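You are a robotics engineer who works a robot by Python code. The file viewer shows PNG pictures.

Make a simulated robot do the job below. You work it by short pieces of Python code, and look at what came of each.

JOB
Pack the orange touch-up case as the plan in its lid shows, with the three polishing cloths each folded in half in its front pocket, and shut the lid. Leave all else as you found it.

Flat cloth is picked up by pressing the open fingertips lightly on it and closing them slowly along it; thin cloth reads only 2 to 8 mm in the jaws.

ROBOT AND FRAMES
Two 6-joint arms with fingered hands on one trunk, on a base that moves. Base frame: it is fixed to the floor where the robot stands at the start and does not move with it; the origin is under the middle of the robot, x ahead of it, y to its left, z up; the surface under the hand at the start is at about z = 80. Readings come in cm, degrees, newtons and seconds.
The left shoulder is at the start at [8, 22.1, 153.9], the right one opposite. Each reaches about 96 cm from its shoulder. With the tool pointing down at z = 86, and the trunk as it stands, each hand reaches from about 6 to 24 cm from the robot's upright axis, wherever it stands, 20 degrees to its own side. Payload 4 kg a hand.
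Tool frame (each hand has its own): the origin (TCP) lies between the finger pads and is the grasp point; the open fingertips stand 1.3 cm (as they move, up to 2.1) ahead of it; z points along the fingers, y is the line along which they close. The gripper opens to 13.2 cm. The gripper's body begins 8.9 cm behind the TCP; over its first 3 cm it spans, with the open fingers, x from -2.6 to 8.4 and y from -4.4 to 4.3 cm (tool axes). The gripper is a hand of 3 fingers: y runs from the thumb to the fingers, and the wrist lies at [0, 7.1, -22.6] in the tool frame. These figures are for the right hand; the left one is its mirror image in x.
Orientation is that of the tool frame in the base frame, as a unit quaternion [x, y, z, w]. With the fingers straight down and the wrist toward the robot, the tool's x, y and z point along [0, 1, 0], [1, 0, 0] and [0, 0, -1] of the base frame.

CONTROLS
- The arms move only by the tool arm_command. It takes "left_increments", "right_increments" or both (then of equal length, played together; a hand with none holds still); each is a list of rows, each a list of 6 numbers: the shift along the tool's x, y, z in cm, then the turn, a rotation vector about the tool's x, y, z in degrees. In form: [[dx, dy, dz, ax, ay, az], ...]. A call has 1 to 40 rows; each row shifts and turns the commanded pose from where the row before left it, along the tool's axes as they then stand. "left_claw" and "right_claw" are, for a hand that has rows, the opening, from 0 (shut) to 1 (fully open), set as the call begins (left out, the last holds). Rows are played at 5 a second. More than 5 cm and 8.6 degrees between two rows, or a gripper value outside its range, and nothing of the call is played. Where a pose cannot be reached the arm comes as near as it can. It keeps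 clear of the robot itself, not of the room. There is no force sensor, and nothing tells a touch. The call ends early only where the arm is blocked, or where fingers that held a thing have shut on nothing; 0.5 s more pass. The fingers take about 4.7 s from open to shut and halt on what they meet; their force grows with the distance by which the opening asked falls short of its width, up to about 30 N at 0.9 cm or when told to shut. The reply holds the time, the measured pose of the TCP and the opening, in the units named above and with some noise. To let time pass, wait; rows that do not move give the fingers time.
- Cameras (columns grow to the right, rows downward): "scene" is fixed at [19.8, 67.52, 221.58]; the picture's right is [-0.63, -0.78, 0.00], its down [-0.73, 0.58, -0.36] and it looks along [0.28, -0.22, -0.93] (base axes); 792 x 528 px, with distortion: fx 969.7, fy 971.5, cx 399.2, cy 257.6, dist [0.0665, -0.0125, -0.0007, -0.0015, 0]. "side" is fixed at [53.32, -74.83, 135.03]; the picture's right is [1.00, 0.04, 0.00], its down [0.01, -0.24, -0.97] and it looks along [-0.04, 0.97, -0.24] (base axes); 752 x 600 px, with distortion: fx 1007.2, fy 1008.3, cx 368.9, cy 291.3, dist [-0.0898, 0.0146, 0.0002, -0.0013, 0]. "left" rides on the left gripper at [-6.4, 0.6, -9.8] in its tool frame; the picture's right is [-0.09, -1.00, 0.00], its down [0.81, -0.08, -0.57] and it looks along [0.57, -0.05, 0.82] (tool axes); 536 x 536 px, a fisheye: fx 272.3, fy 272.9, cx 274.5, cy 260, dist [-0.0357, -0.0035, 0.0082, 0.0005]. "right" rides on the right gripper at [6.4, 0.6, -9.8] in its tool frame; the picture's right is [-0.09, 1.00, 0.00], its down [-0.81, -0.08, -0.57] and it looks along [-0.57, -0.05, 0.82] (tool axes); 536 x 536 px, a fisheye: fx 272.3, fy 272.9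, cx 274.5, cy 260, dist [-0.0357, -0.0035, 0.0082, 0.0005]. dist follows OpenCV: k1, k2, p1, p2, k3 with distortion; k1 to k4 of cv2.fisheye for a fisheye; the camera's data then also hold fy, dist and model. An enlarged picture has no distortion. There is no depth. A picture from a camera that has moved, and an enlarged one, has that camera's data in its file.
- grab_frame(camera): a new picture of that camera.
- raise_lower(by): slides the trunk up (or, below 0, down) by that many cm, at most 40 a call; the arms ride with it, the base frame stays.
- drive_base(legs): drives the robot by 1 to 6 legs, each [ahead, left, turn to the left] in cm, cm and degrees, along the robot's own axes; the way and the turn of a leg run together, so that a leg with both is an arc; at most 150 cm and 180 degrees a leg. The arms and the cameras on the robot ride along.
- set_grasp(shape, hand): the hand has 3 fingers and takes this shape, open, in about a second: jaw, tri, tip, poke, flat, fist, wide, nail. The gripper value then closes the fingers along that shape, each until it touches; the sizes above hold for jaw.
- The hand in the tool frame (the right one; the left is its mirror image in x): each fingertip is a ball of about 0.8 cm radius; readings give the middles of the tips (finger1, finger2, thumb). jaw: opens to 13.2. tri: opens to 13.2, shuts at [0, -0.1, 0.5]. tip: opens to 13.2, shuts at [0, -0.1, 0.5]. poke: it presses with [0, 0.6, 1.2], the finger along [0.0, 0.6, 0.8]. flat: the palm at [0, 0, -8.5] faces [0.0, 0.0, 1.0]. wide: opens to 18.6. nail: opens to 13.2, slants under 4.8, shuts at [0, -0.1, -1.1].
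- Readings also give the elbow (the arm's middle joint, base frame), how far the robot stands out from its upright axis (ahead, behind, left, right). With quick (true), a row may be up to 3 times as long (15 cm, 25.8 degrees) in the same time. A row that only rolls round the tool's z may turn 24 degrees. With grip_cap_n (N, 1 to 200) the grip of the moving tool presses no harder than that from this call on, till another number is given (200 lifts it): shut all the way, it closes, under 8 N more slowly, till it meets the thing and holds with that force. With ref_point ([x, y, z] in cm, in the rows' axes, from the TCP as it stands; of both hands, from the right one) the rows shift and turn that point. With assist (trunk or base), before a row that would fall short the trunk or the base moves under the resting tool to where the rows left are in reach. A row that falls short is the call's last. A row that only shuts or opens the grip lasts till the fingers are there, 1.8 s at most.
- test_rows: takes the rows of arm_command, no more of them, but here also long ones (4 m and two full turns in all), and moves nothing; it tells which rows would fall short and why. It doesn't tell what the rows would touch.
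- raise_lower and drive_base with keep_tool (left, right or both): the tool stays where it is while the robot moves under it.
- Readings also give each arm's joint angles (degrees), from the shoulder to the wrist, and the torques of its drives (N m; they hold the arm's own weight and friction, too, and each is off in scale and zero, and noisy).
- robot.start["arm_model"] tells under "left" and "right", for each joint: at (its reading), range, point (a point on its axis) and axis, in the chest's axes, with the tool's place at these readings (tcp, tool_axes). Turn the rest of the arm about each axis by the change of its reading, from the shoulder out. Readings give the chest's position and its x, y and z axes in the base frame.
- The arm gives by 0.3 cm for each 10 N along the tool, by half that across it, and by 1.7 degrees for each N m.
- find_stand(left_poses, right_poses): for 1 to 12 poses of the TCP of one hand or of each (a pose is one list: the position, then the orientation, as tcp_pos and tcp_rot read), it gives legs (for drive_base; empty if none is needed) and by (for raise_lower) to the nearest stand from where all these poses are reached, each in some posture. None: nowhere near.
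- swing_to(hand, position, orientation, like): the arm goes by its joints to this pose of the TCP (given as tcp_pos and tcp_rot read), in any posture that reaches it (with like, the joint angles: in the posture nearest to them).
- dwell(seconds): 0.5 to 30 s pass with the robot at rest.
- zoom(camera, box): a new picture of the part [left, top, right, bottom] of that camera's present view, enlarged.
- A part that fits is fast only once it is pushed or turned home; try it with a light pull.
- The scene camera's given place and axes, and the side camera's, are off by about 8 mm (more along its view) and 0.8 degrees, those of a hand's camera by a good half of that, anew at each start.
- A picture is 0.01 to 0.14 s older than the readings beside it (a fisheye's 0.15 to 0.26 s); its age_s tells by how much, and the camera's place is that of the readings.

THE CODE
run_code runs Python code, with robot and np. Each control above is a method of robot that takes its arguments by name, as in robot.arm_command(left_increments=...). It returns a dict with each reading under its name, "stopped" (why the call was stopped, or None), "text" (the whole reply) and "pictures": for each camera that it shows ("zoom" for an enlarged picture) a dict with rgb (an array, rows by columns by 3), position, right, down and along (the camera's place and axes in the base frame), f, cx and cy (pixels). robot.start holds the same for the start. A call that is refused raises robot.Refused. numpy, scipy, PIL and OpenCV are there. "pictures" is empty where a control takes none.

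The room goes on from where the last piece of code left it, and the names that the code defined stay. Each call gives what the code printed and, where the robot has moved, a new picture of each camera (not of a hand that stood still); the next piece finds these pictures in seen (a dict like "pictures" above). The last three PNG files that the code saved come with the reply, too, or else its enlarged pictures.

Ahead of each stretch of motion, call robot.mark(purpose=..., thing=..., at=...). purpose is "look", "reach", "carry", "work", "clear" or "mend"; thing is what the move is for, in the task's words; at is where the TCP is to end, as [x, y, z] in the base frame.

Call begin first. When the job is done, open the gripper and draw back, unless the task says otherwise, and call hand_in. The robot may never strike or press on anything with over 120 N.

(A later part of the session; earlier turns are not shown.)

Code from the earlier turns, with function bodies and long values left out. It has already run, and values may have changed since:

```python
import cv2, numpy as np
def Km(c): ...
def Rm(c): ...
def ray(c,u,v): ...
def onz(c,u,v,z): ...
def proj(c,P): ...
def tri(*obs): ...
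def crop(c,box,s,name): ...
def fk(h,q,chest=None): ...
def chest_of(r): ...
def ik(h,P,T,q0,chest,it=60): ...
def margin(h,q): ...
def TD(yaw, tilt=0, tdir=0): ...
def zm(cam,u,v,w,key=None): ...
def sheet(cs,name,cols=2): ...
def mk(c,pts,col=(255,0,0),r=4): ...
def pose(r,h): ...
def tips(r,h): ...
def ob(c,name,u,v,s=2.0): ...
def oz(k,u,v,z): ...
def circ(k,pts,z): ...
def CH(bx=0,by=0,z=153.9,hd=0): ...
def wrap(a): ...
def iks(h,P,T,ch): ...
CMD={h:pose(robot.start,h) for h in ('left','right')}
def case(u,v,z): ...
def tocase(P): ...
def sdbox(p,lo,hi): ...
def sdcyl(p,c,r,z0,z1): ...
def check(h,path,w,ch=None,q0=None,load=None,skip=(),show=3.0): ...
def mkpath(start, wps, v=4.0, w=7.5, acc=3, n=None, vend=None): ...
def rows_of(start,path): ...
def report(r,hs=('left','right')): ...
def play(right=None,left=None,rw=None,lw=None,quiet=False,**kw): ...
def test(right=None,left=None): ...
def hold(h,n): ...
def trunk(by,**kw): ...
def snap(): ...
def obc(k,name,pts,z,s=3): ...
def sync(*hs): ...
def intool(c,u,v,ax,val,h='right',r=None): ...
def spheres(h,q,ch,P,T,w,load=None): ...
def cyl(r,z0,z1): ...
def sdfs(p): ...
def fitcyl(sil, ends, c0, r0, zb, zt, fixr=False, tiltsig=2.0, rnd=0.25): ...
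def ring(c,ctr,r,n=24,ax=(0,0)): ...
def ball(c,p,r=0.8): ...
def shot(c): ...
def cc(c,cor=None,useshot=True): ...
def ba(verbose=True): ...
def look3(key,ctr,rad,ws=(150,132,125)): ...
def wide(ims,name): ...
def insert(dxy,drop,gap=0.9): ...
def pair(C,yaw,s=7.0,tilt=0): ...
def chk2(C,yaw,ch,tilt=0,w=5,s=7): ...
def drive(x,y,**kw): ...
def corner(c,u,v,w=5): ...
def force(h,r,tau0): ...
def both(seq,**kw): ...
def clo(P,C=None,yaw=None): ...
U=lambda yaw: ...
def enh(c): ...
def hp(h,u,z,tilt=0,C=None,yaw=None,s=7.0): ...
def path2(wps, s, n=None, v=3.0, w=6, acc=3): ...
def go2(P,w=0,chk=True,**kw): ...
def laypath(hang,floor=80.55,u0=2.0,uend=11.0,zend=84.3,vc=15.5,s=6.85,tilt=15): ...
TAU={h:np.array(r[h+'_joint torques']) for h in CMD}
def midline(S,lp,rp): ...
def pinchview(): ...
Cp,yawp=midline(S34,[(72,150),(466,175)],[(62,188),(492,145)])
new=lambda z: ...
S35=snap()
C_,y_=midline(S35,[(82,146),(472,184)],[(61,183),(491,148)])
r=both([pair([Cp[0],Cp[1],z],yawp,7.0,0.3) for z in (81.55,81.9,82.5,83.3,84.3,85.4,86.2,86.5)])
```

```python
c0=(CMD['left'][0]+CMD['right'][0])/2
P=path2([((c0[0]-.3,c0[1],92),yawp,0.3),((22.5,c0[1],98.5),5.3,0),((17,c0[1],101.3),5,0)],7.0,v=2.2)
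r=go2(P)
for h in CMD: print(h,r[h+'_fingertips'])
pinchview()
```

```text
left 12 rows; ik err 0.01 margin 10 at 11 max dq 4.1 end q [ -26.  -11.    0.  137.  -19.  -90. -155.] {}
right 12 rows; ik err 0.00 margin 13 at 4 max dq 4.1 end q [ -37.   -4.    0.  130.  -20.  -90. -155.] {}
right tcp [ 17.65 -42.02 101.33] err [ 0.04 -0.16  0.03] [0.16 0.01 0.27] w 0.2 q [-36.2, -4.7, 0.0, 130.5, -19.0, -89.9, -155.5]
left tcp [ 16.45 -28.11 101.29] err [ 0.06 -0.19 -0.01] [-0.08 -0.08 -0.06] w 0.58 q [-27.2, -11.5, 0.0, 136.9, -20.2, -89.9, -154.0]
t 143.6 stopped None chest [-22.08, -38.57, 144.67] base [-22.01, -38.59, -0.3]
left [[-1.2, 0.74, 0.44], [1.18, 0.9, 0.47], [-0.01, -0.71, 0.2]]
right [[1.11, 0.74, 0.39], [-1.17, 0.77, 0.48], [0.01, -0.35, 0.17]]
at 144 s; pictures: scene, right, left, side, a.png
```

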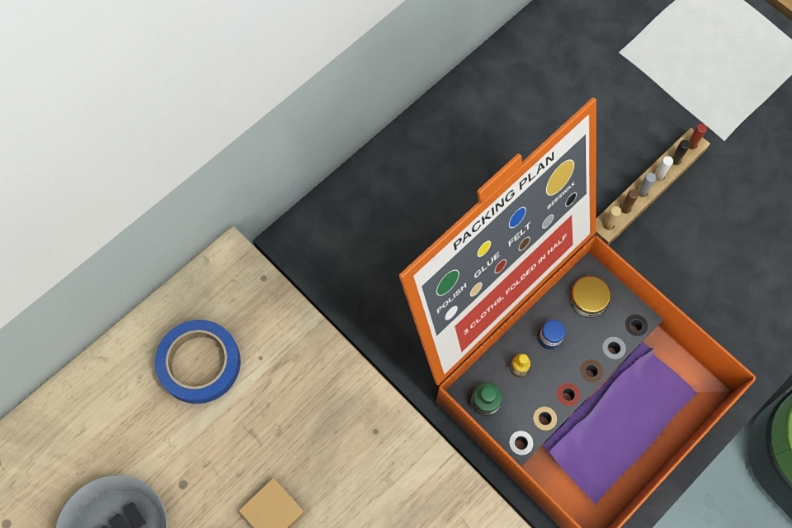

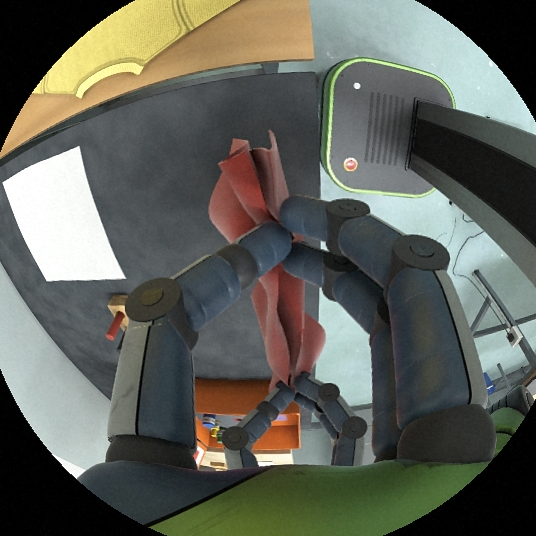

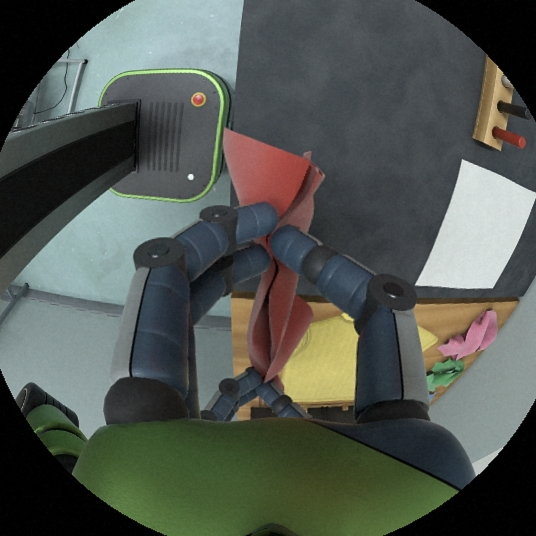

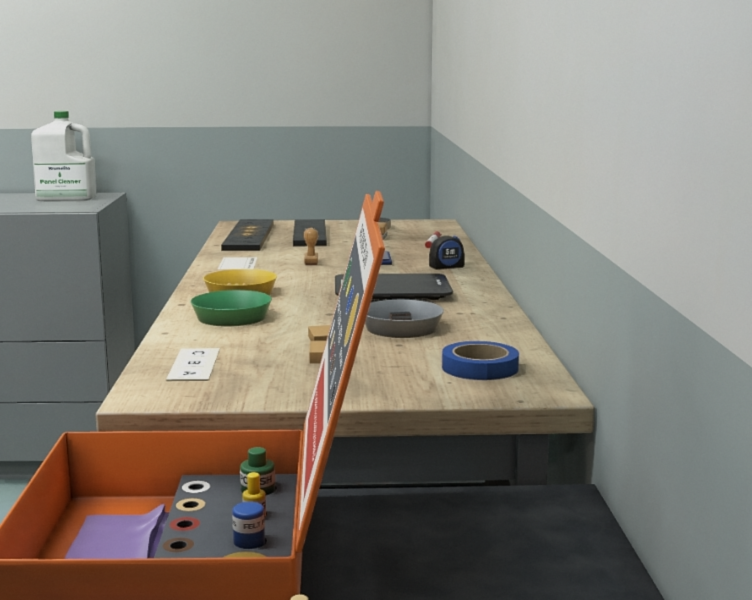

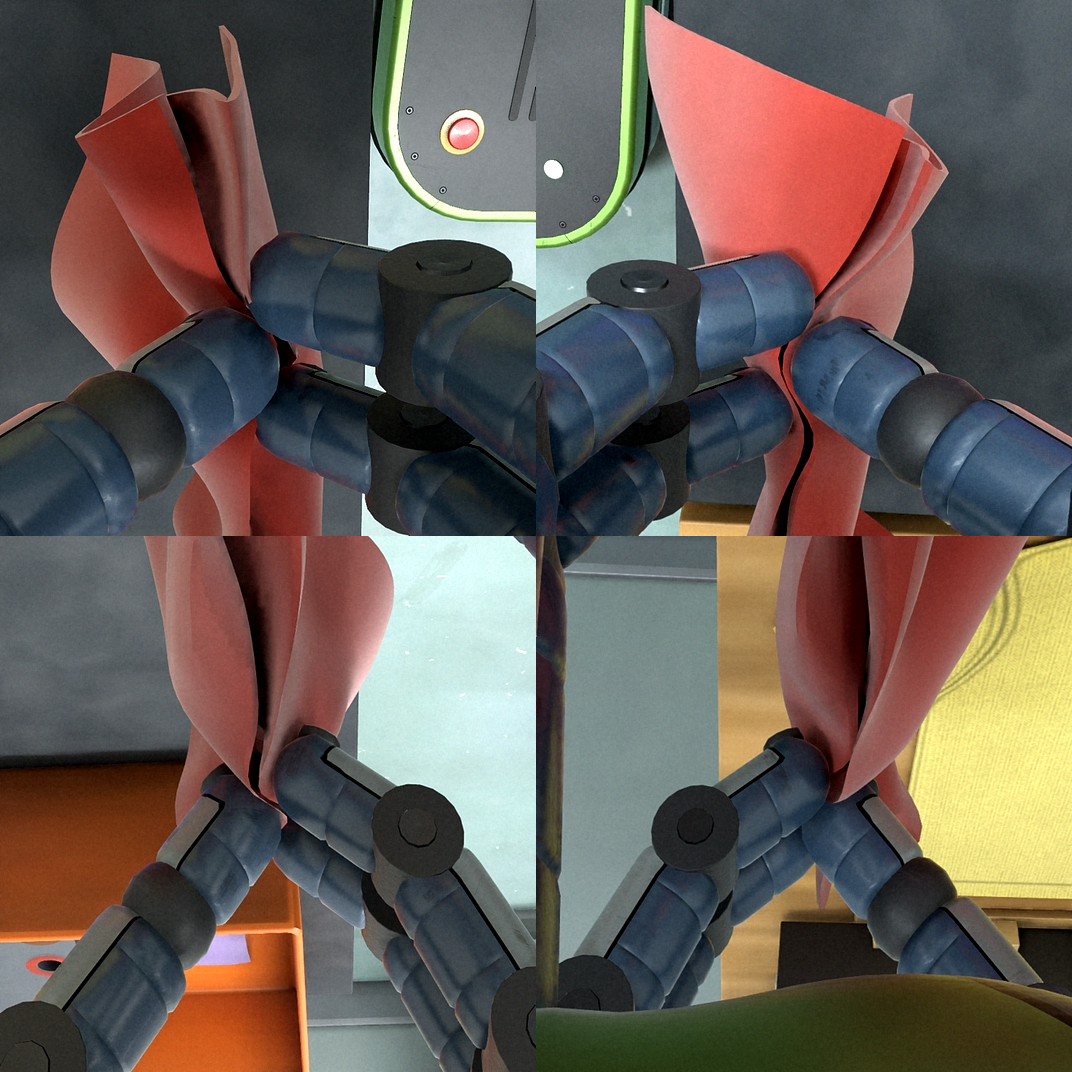

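```python
S38=snap()
print('white',[oz(S38['right'],*corner(S38['right'],*p),80.1) for p in [(79,147),(47,281),(126,279)]])
r=drive(-22.2,19.4); sync()
for h in CMD: print(h,r[h+'_fingertips'],tocase(CMD[h][0]))
a=zm('side',90,440,230);b=zm('scene',650,420,200);wide([enh(a),enh(b)],'b.png');pinchview()
```

```text
white [array([ 44.3 , -45.28,  80.1 ]), array([ 65.29, -20.98,  80.1 ]), array([ 42.46, -22.6 ,  80.1 ])]
left tcp [ 16.24  30.48 101.25] err [ 0.45 -0.01 -0.05] [-0.24 -0.09 -0.06] w 0.58 q [-27.2, -11.5, 0.0, 136.9, -20.2, -89.9, -154.0]
right tcp [ 17.47  16.53 101.33] err [ 0.46 -0.02  0.03] [-0.01  0.16  0.27] w 0.2 q [-36.1, -4.7, 0.0, 130.6, -18.9, -89.9, -155.6]
t 147.4 stopped None chest [-22.24, 20.13, 144.67] base [-22.61, 19.82, -0.3]
left [[-1.2, 0.74, 0.44], [1.18, 0.9, 0.47], [-0.01, -0.71, 0.2]] [  4.91  22.94 101.25]
right [[1.11, 0.74, 0.39], [-1.17, 0.77, 0.48], [0.01, -0.35, 0.17]] [  4.92   8.94 101.33]
at 148 s; pictures: scene, right, left, side, b.png, a.png
```

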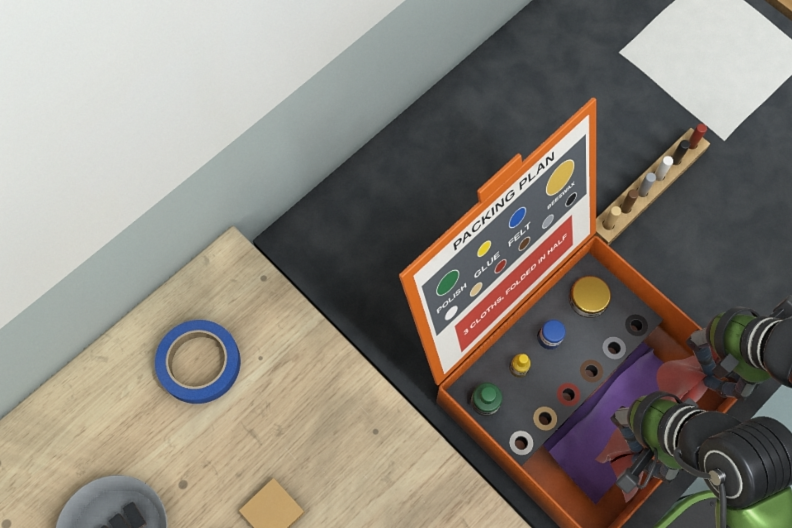

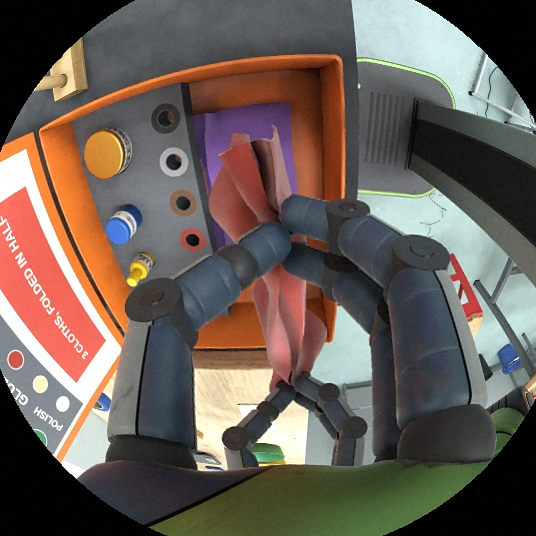

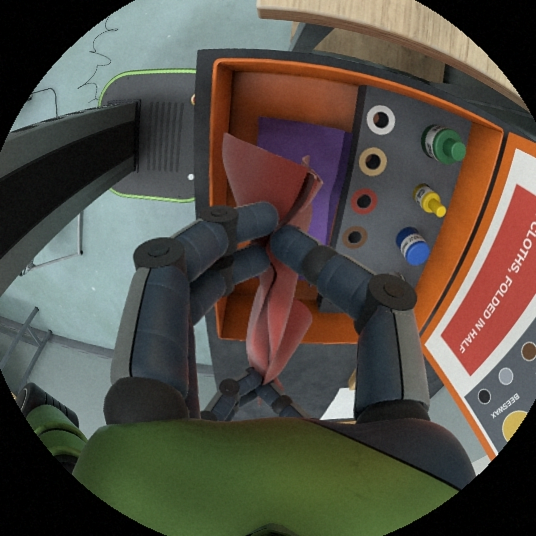

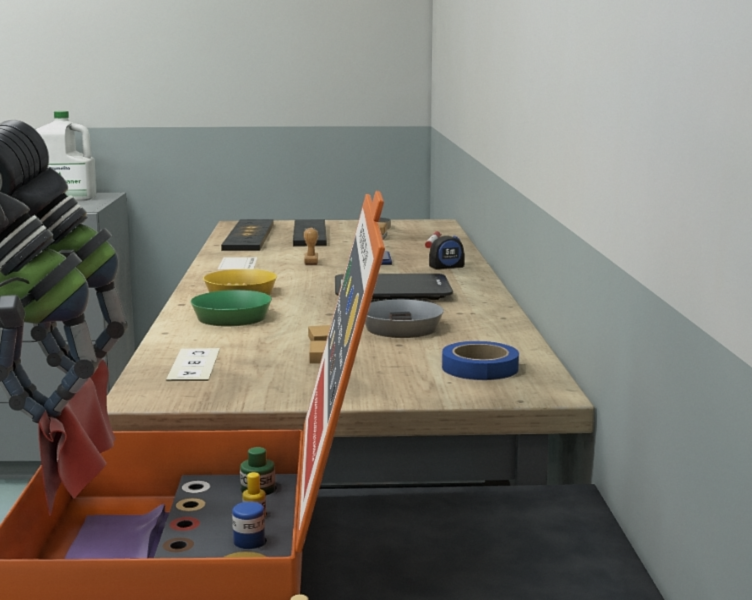

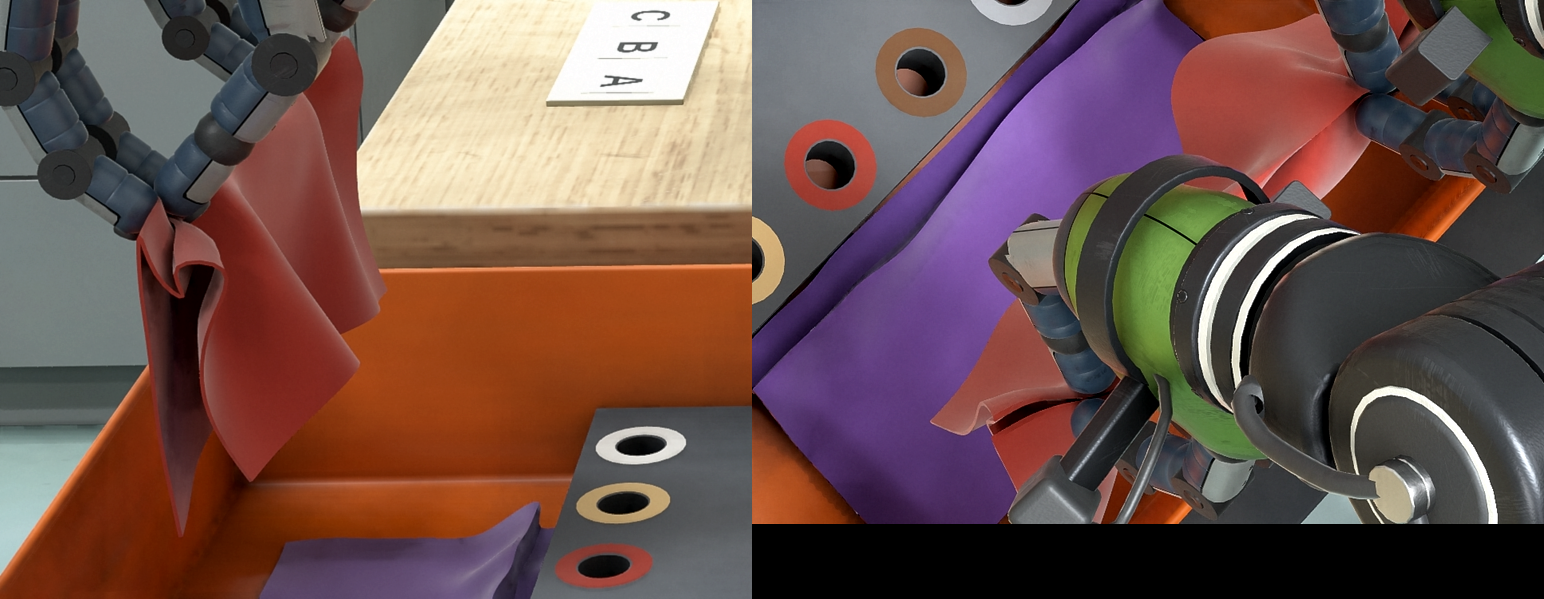

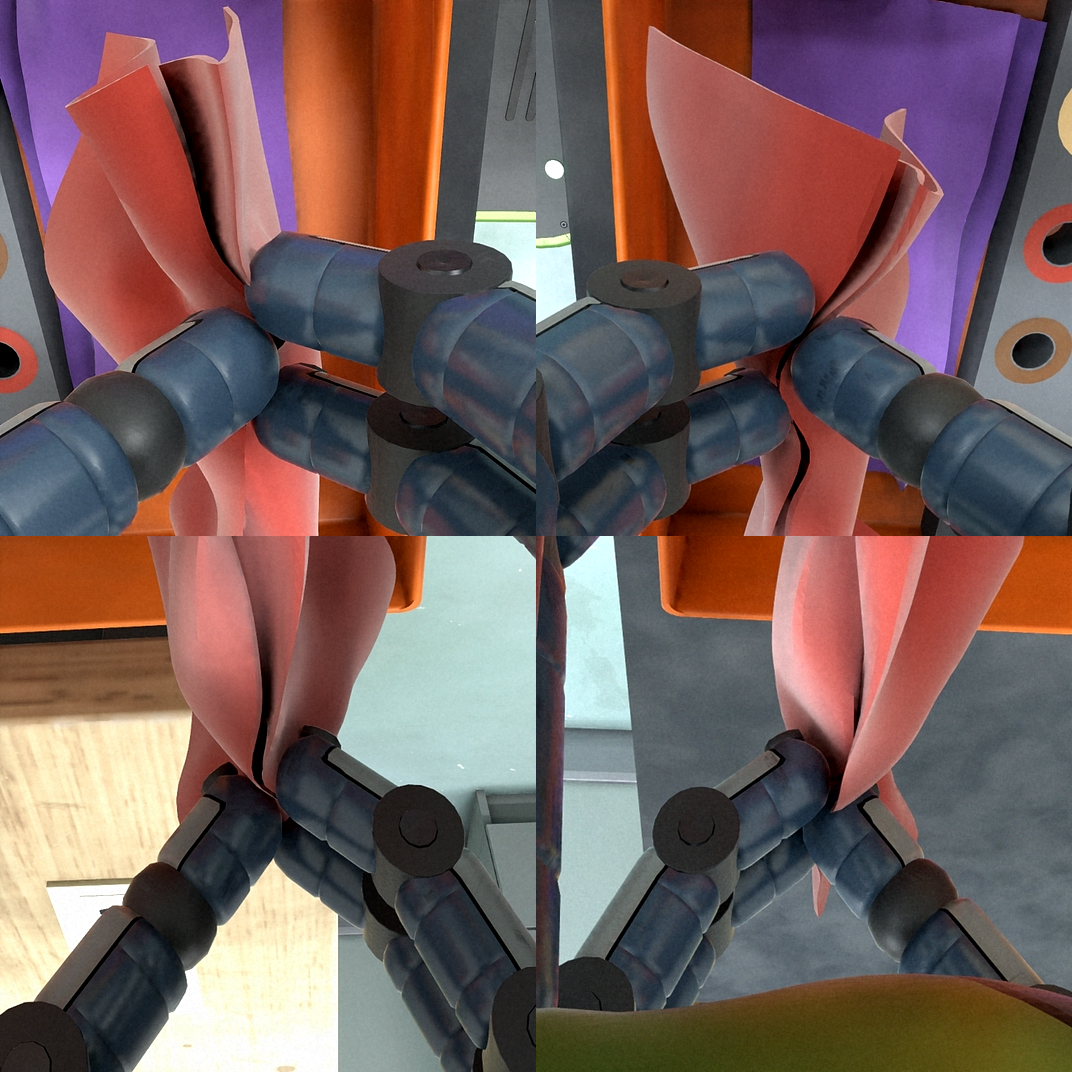

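```python
S39=snap()
def t2(n,a,pa,b,pb):
    p,e=tri((cc(S39[a]),*pa),(cc(S39[b]),*pb)); print(n,tocase(p),e)
t2('R rear corner','right',(273,125),'side',(52,512))
t2('R front corner','right',(233,133),'side',(74,497))
t2('R flute','right',(210,203),'side',(106,463));t2('R flute','right',(210,203),'scene',(656,377));t2('R flute','left',(311,310),'side',(106,463))
t2('L front corner','left',(308,155),'side',(114,440));t2('L front corner','left',(308,155),'scene',(596,461))
t2('L rear corner','left',(223,133),'scene',(630,501));t2('L rear flute','right',(326,330),'left',(230,175))
a=zm('scene',630,470,100);b=zm('left',270,330,150);c=zm('right',295,320,150);wide([enh(a),enh(b),enh(c)],'a.png')
```

```text
R rear corner [ 4.97  4.86 91.55] [0.24, 0.24]
R front corner [ 7.41  4.86 93.15] [0.08, 0.08]
R flute [ 9.55  9.17 94.73] [0.29, 0.29]
R flute [ 9.6  10.45 91.66] [0.6, 0.6]
R flute [ 9.28 11.23 94.01] [0.05, 0.05]
L front corner [ 7.23 24.75 91.12] [0.0, 0.0]
L front corner [ 7.25 24.8  90.82] [0.11, 0.11]
L rear corner [ 1.02 26.44 93.91] [0.06, 0.06]
L rear flute [ 1.42 23.45 93.82] [0.21, 0.21]
at 148 s; pictures: a.png
```

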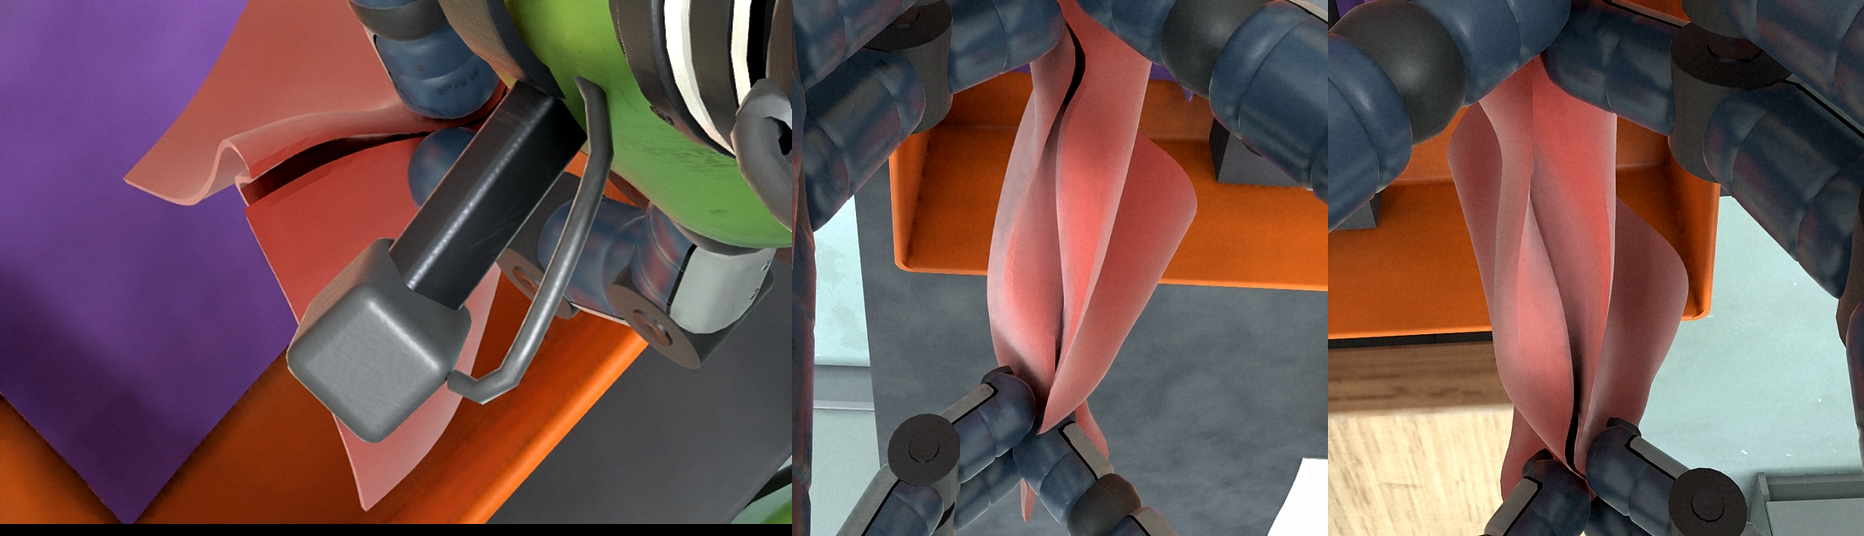

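```python
def laypts(pts,vc=15.5,s=7.0):
    pts=np.array(pts,float); P={h:[] for h in CMD}
    for u,z,t in pts:
        pp=pair(case(u,vc,z),5,s,t)
        for h in P: P[h].append(pp[h])
    return P
P=laypts([(4.9,100.8,.5),(4.9,99.5,2),(4.8,97.7,4),(4.6,95.9,7),(3.8,94.2,10),(2.8,92.8,12),(2.1,91.8,13.5),(1.9,91.2,14),(2.3,90.7,14),(3.2,90.0,14.5),(4.3,89.3,15),(5.4,88.6,15),(6.5,87.9,15),(7.5,87.2,15),(8.5,86.5,15),(9.4,85.8,15),(10.1,85.2,15),(10.6,84.8,15),(10.8,84.6,15)],vc=15.7)
r=go2(P)
a=zm('right',300,200,260);b=zm('left',255,200,260);c=zm('right',310,340,150);d=zm('left',245,340,150);sheet([enh(x) for x in (a,b,c,d)],'a.png')
```

```text
left 19 rows; ik err 0.01 margin 12 at 0 max dq 3.1 end q [ -17.   -1.    0.   99.  -10.  -75. -157.] {'walls': (1.0, 'finger', 8), 'foam': (1.2, 'finger', 18)}
right 19 rows; ik err 0.01 margin 15 at 18 max dq 3.2 end q [ -27.    5.    0.   92.   -9.  -74. -157.] {'walls': (1.0, 'finger', 8), 'foam': (1.2, 'finger', 18)}
right tcp [23.29 16.6  84.64] err [-0.06 -0.21  0.04] [0.09 0.06 0.06] w 0.2 q [-27.6, 4.7, 0.0, 92.9, -9.6, -74.3, -157.0]
left tcp [22.09 30.53 84.64] err [-0.04 -0.22  0.04] [ 0.06  0.05 -0.19] w 0.58 q [-17.5, -1.8, 0.0, 100.3, -9.8, -75.3, -156.8]
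t 151.8 stopped None chest [-22.17, 19.7, 144.67] base [-22.42, 19.96, -0.3]
at 152 s; pictures: scene, right, left, side, a.png
```

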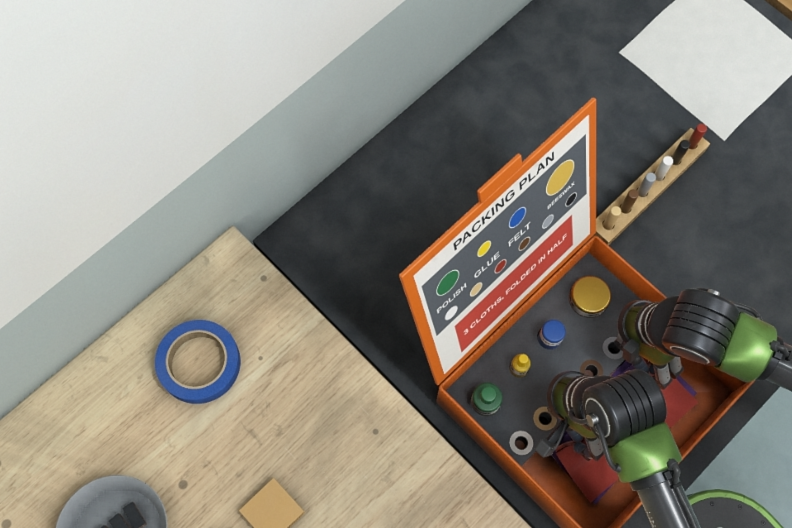

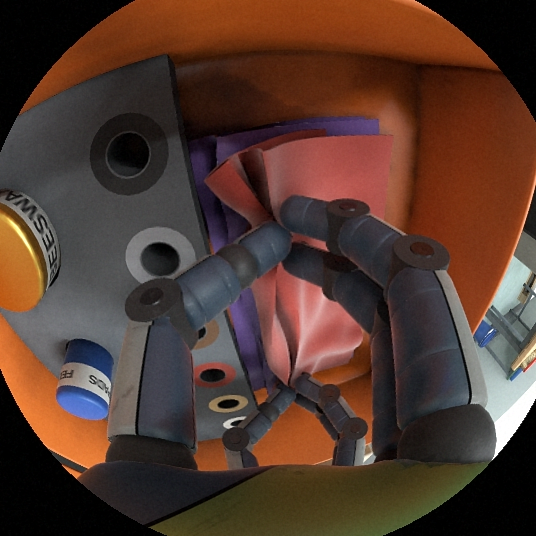

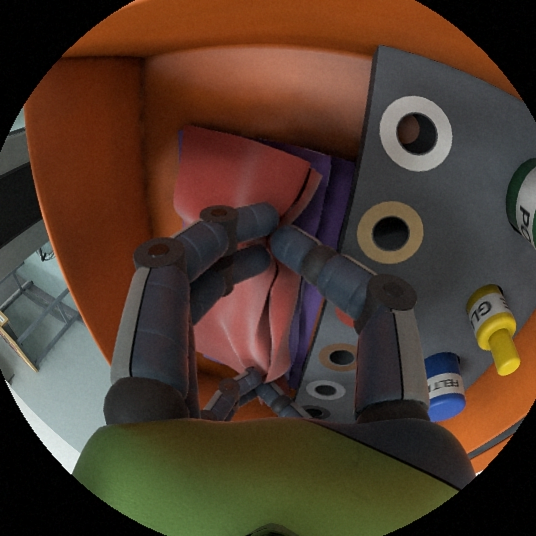

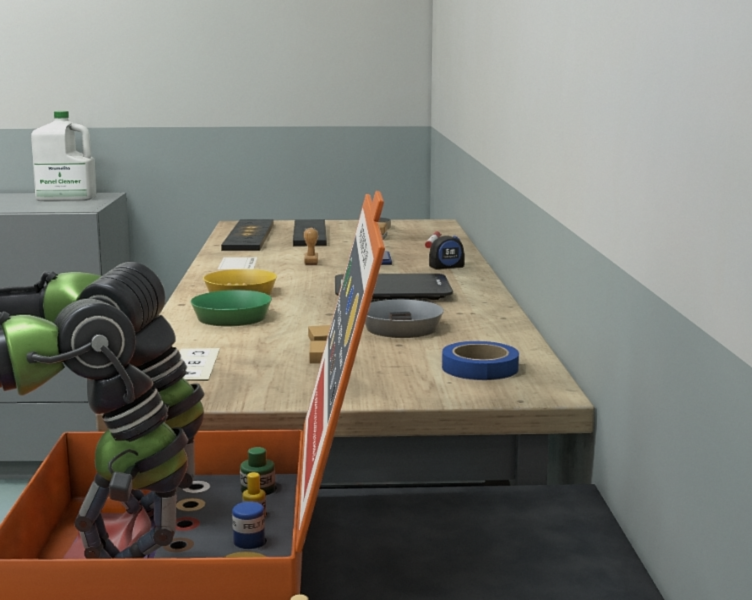

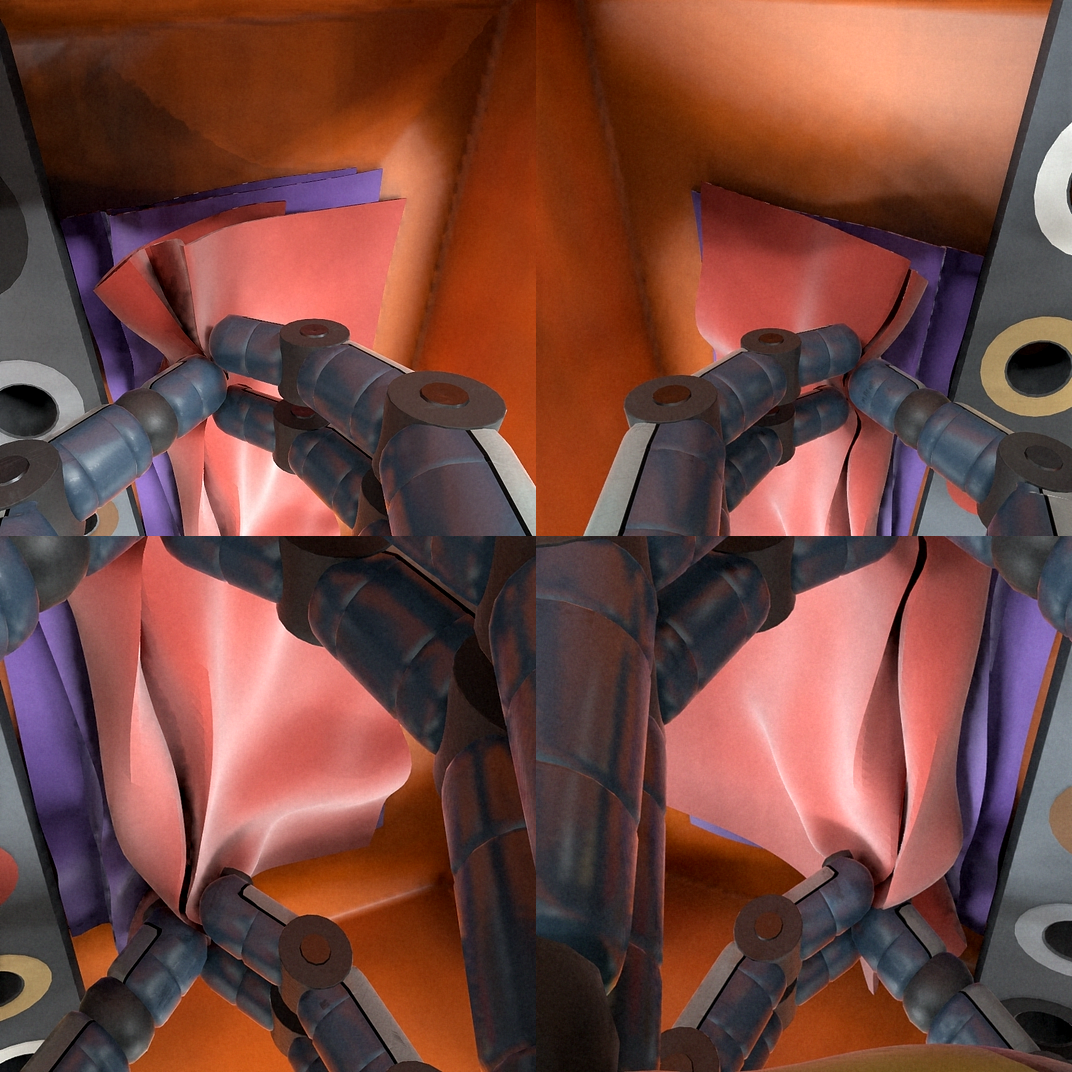

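```python
S40=snap()
for n,cam,p in (('R top','right',(392,135)),('R bottom','right',(326,130)),('L top','left',(185,124)),('purple R','right',(378,118)),('purple L','left',(180,130))): print(n,tocase(oz(S40[cam],*p,81.2)))
def comb(uend=10.8,zend=84.7):
    return [(-5.5,97.6,15),(-5.5,96,15),(-5.2,94.9,15),(-4.2,94.4,15),(-2.6,94.2,15),(-0.8,94,15),(1,93.5,15),(2.6,92.5,15),(4,91.2,15),(5.2,89.7,15),(6.2,88.2,15),(7.1,86.9,15),(8,85.9,15),(8.9,85.3,15),(9.7,85,15),(10.3,zend+.1,15),(uend,zend,15)]
A=path2([(case(7,15.7,89),5,15),(case(4.8,15.7,95),5,15),(case(3,15.7,100.3),5,15),(case(-2.5,15.7,100.6),5,15),(case(-5.4,15.7,99),5,15)],7.0,v=2.2,acc=2)
B=laypts(comb(),vc=15.7); P={h:A[h]+B[h] for h in A}
for h in P: check(h,P[h],0,show=2)
test(P['right'],P['left'])
```

```text
R top [ 2.57  4.9  81.2 ]
R bottom [ 6.86  4.51 81.2 ]
L top [ 3.91 27.35 81.2 ]
purple R [ 3.6  3.9 81.2]
purple L [ 3.55 26.97 81.2 ]
left 31 rows; ik err 0.01 margin 7 at 13 max dq 4.6 end q [ -17.   -1.    0.  100.   -9.  -75. -158.] {'foam': (1.3, 'finger', 30)}
right 31 rows; ik err 0.01 margin 11 at 10 max dq 4.9 end q [ -28.    6.    0.   92.  -10.  -74. -157.] {'foam': (1.3, 'finger', 30)}
every row is in reach
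left fingertips at the last pose, as now bent (base frame): [[21.2, 31.7, 84.5], [21.2, 29.3, 84.6], [22.6, 30.7, 84.4]]
right fingertips at the last pose, as now bent (base frame): [[22.6, 15.4, 84.5], [22.4, 17.8, 84.4], [23.7, 16.7, 84.4]]
at 152 s; pictures: scene, side
```

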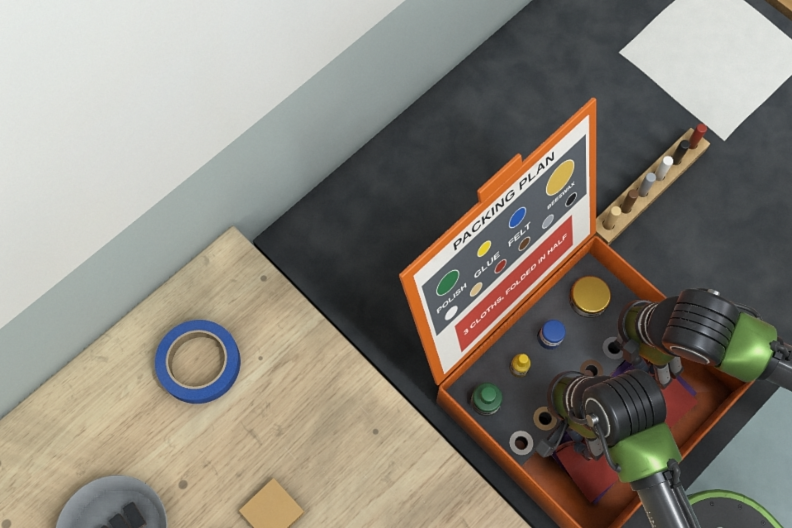

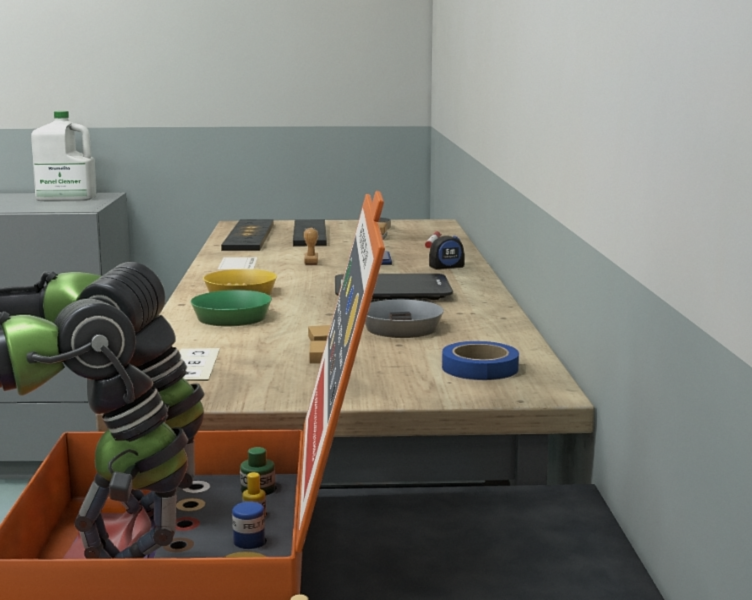

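```python
robot.mark(purpose='mend',thing='red polishing cloth',at=[23.3,16.7,84.7])
A=path2([(case(7,15.7,89),5,15),(case(5,15.7,95),5,15),(case(3.5,15.7,100.4),5,15),(case(-2.5,15.7,100.7),5,15),(case(-5.4,15.7,99),5,15),(case(-5.4,15.7,95.2),5,15)],7.0,v=2.2,acc=2)
r=go2(A)
for h in CMD: print(h,r[h+'_fingertips'])
pinchview()
```

```text
left 16 rows; ik err 0.01 margin 7 at 12 max dq 4.6 end q [ -32.  -21.    0.  135.  -15.  -94. -146.] {'foam': (1.7, 'finger', 0)}
right 16 rows; ik err 0.01 margin 10 at 11 max dq 4.9 end q [ -41.  -13.    0.  129.  -14.  -95. -148.] {'foam': (1.7, 'finger', 0)}
right tcp [ 7.11 15.16 95.23] err [-0.1  -0.24  0.03] [ 0.17 -0.19 -0.03] w 0.2 q [-40.7, -14.1, 0.0, 130.0, -14.2, -94.7, -148.3]
left tcp [ 5.95 29.17 95.21] err [-0.04 -0.17  0.01] [ 0.06  0.05 -0.19] w 0.58 q [-33.1, -20.8, 0.0, 135.0, -15.3, -94.0, -145.6]
t 156.2 stopped None chest [-22.33, 19.68, 144.67] base [-22.42, 19.96, -0.3]
left [[-1.2, 0.74, 0.44], [1.18, 0.9, 0.47], [-0.02, -0.58, 0.16]]
right [[1.11, 0.74, 0.39], [-1.16, 0.68, 0.38], [0.01, -0.35, 0.17]]
at 156 s; pictures: scene, right, left, side, a.png
```

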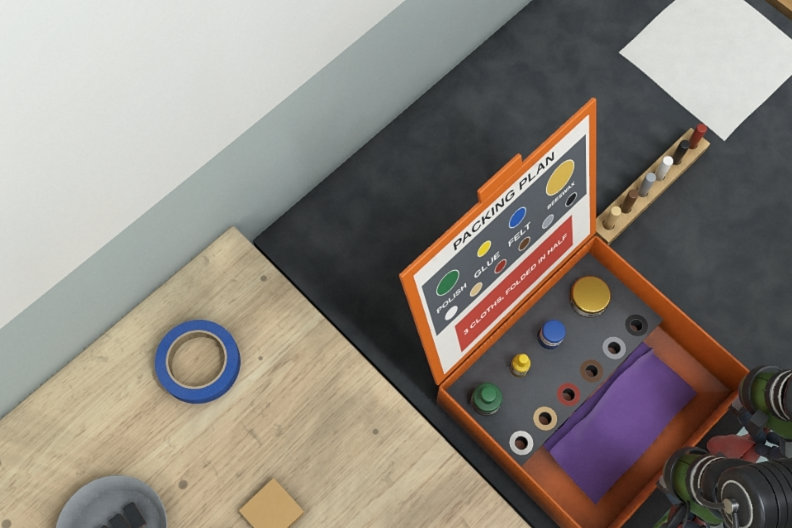

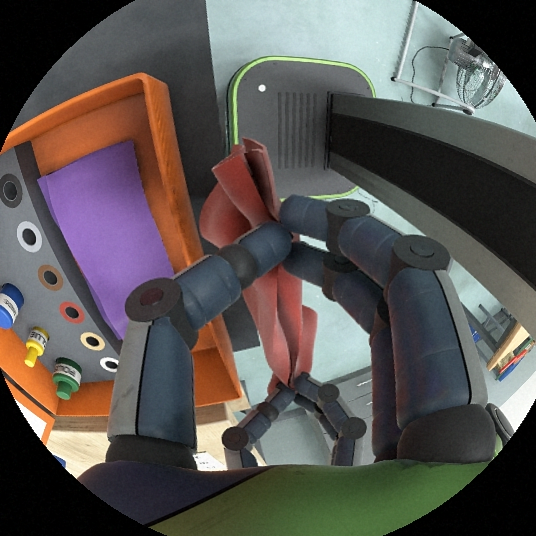

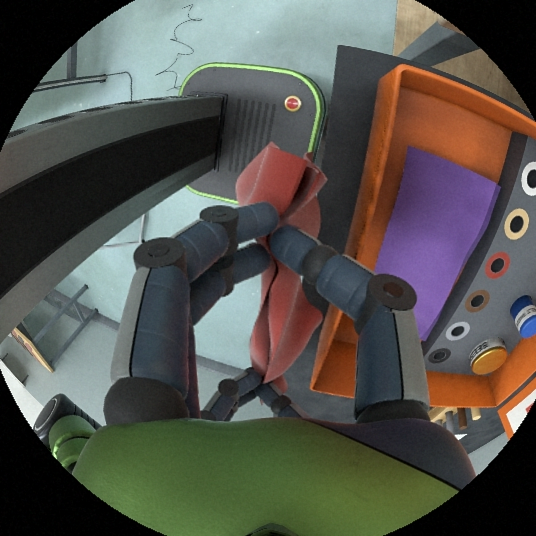

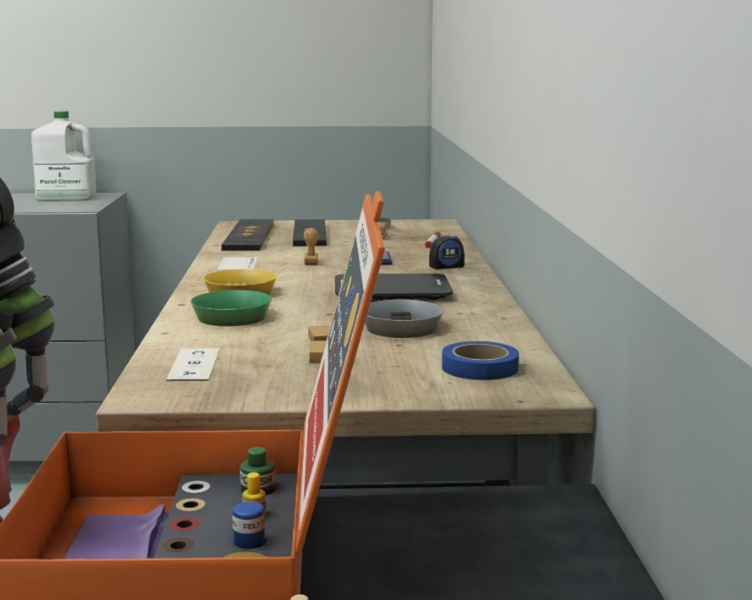

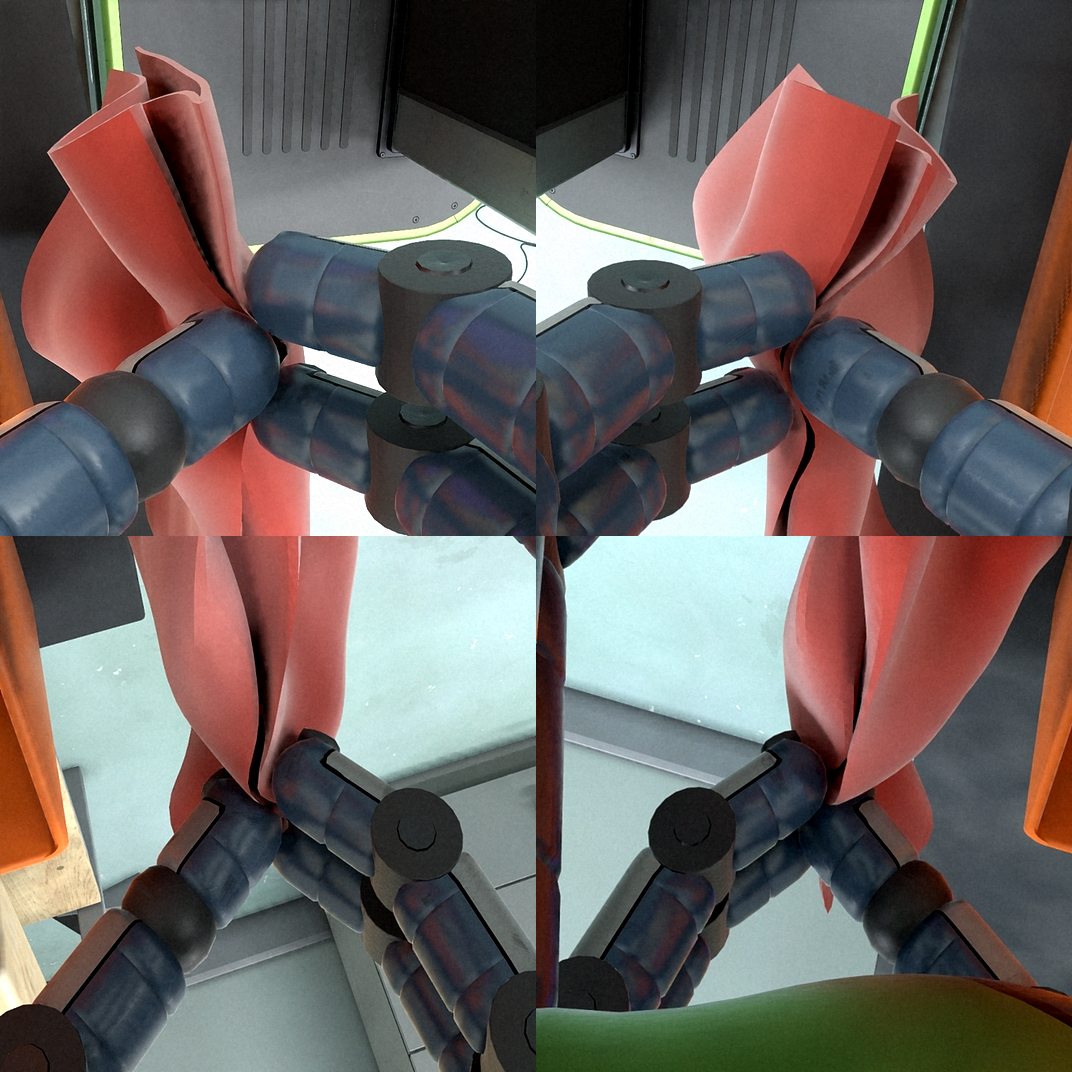

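```python
pts=[(-4.9,94.9,15),(-3.9,94.6,15),(-2.4,94.3,15),(-0.8,94,15),(0.8,93.5,15),(2.3,92.6,15),(3.6,91.4,15),(4.8,90,15),(5.8,88.6,15),(6.7,87.3,15),(7.5,86.3,15),(8.3,85.6,15),(9.1,85.2,15),(9.8,84.95,15),(10.4,84.8,15),(10.8,84.7,15)]
r=go2(laypts(pts,vc=15.7))
for h in CMD: print(h,r[h+'_fingertips'])
a=zm('right',300,200,260);b=zm('left',255,200,260);c=zm('right',310,340,150);d=zm('left',245,340,150);sheet([enh(x) for x in (a,b,c,d)],'a.png')
```

```text
left 16 rows; ik err 0.01 margin 13 at 0 max dq 3.5 end q [ -17.   -1.    0.   99.   -9.  -75. -158.] {'foam': (1.3, 'finger', 15)}
right 16 rows; ik err 0.01 margin 15 at 15 max dq 3.6 end q [ -28.    6.    0.   91.  -10.  -74. -157.] {'foam': (1.3, 'finger', 15)}
right tcp [23.29 16.64 84.75] err [-0.06 -0.17  0.05] [0.09 0.06 0.06] w 0.2 q [-27.6, 4.7, 0.0, 93.1, -9.6, -74.5, -157.0]
left tcp [22.15 30.62 84.76] err [ 0.02 -0.13  0.06] [ 0.06  0.05 -0.19] w 0.58 q [-17.4, -1.8, 0.0, 100.4, -9.7, -75.5, -157.0]
t 160.1 stopped None chest [-22.16, 19.7, 144.67] base [-22.42, 19.96, -0.3]
left [[-1.2, 0.74, 0.44], [1.18, 0.9, 0.47], [-0.02, -0.58, 0.16]]
right [[1.11, 0.74, 0.39], [-1.16, 0.68, 0.38], [0.01, -0.35, 0.17]]
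at 160 s; pictures: scene, right, left, side, a.png
```

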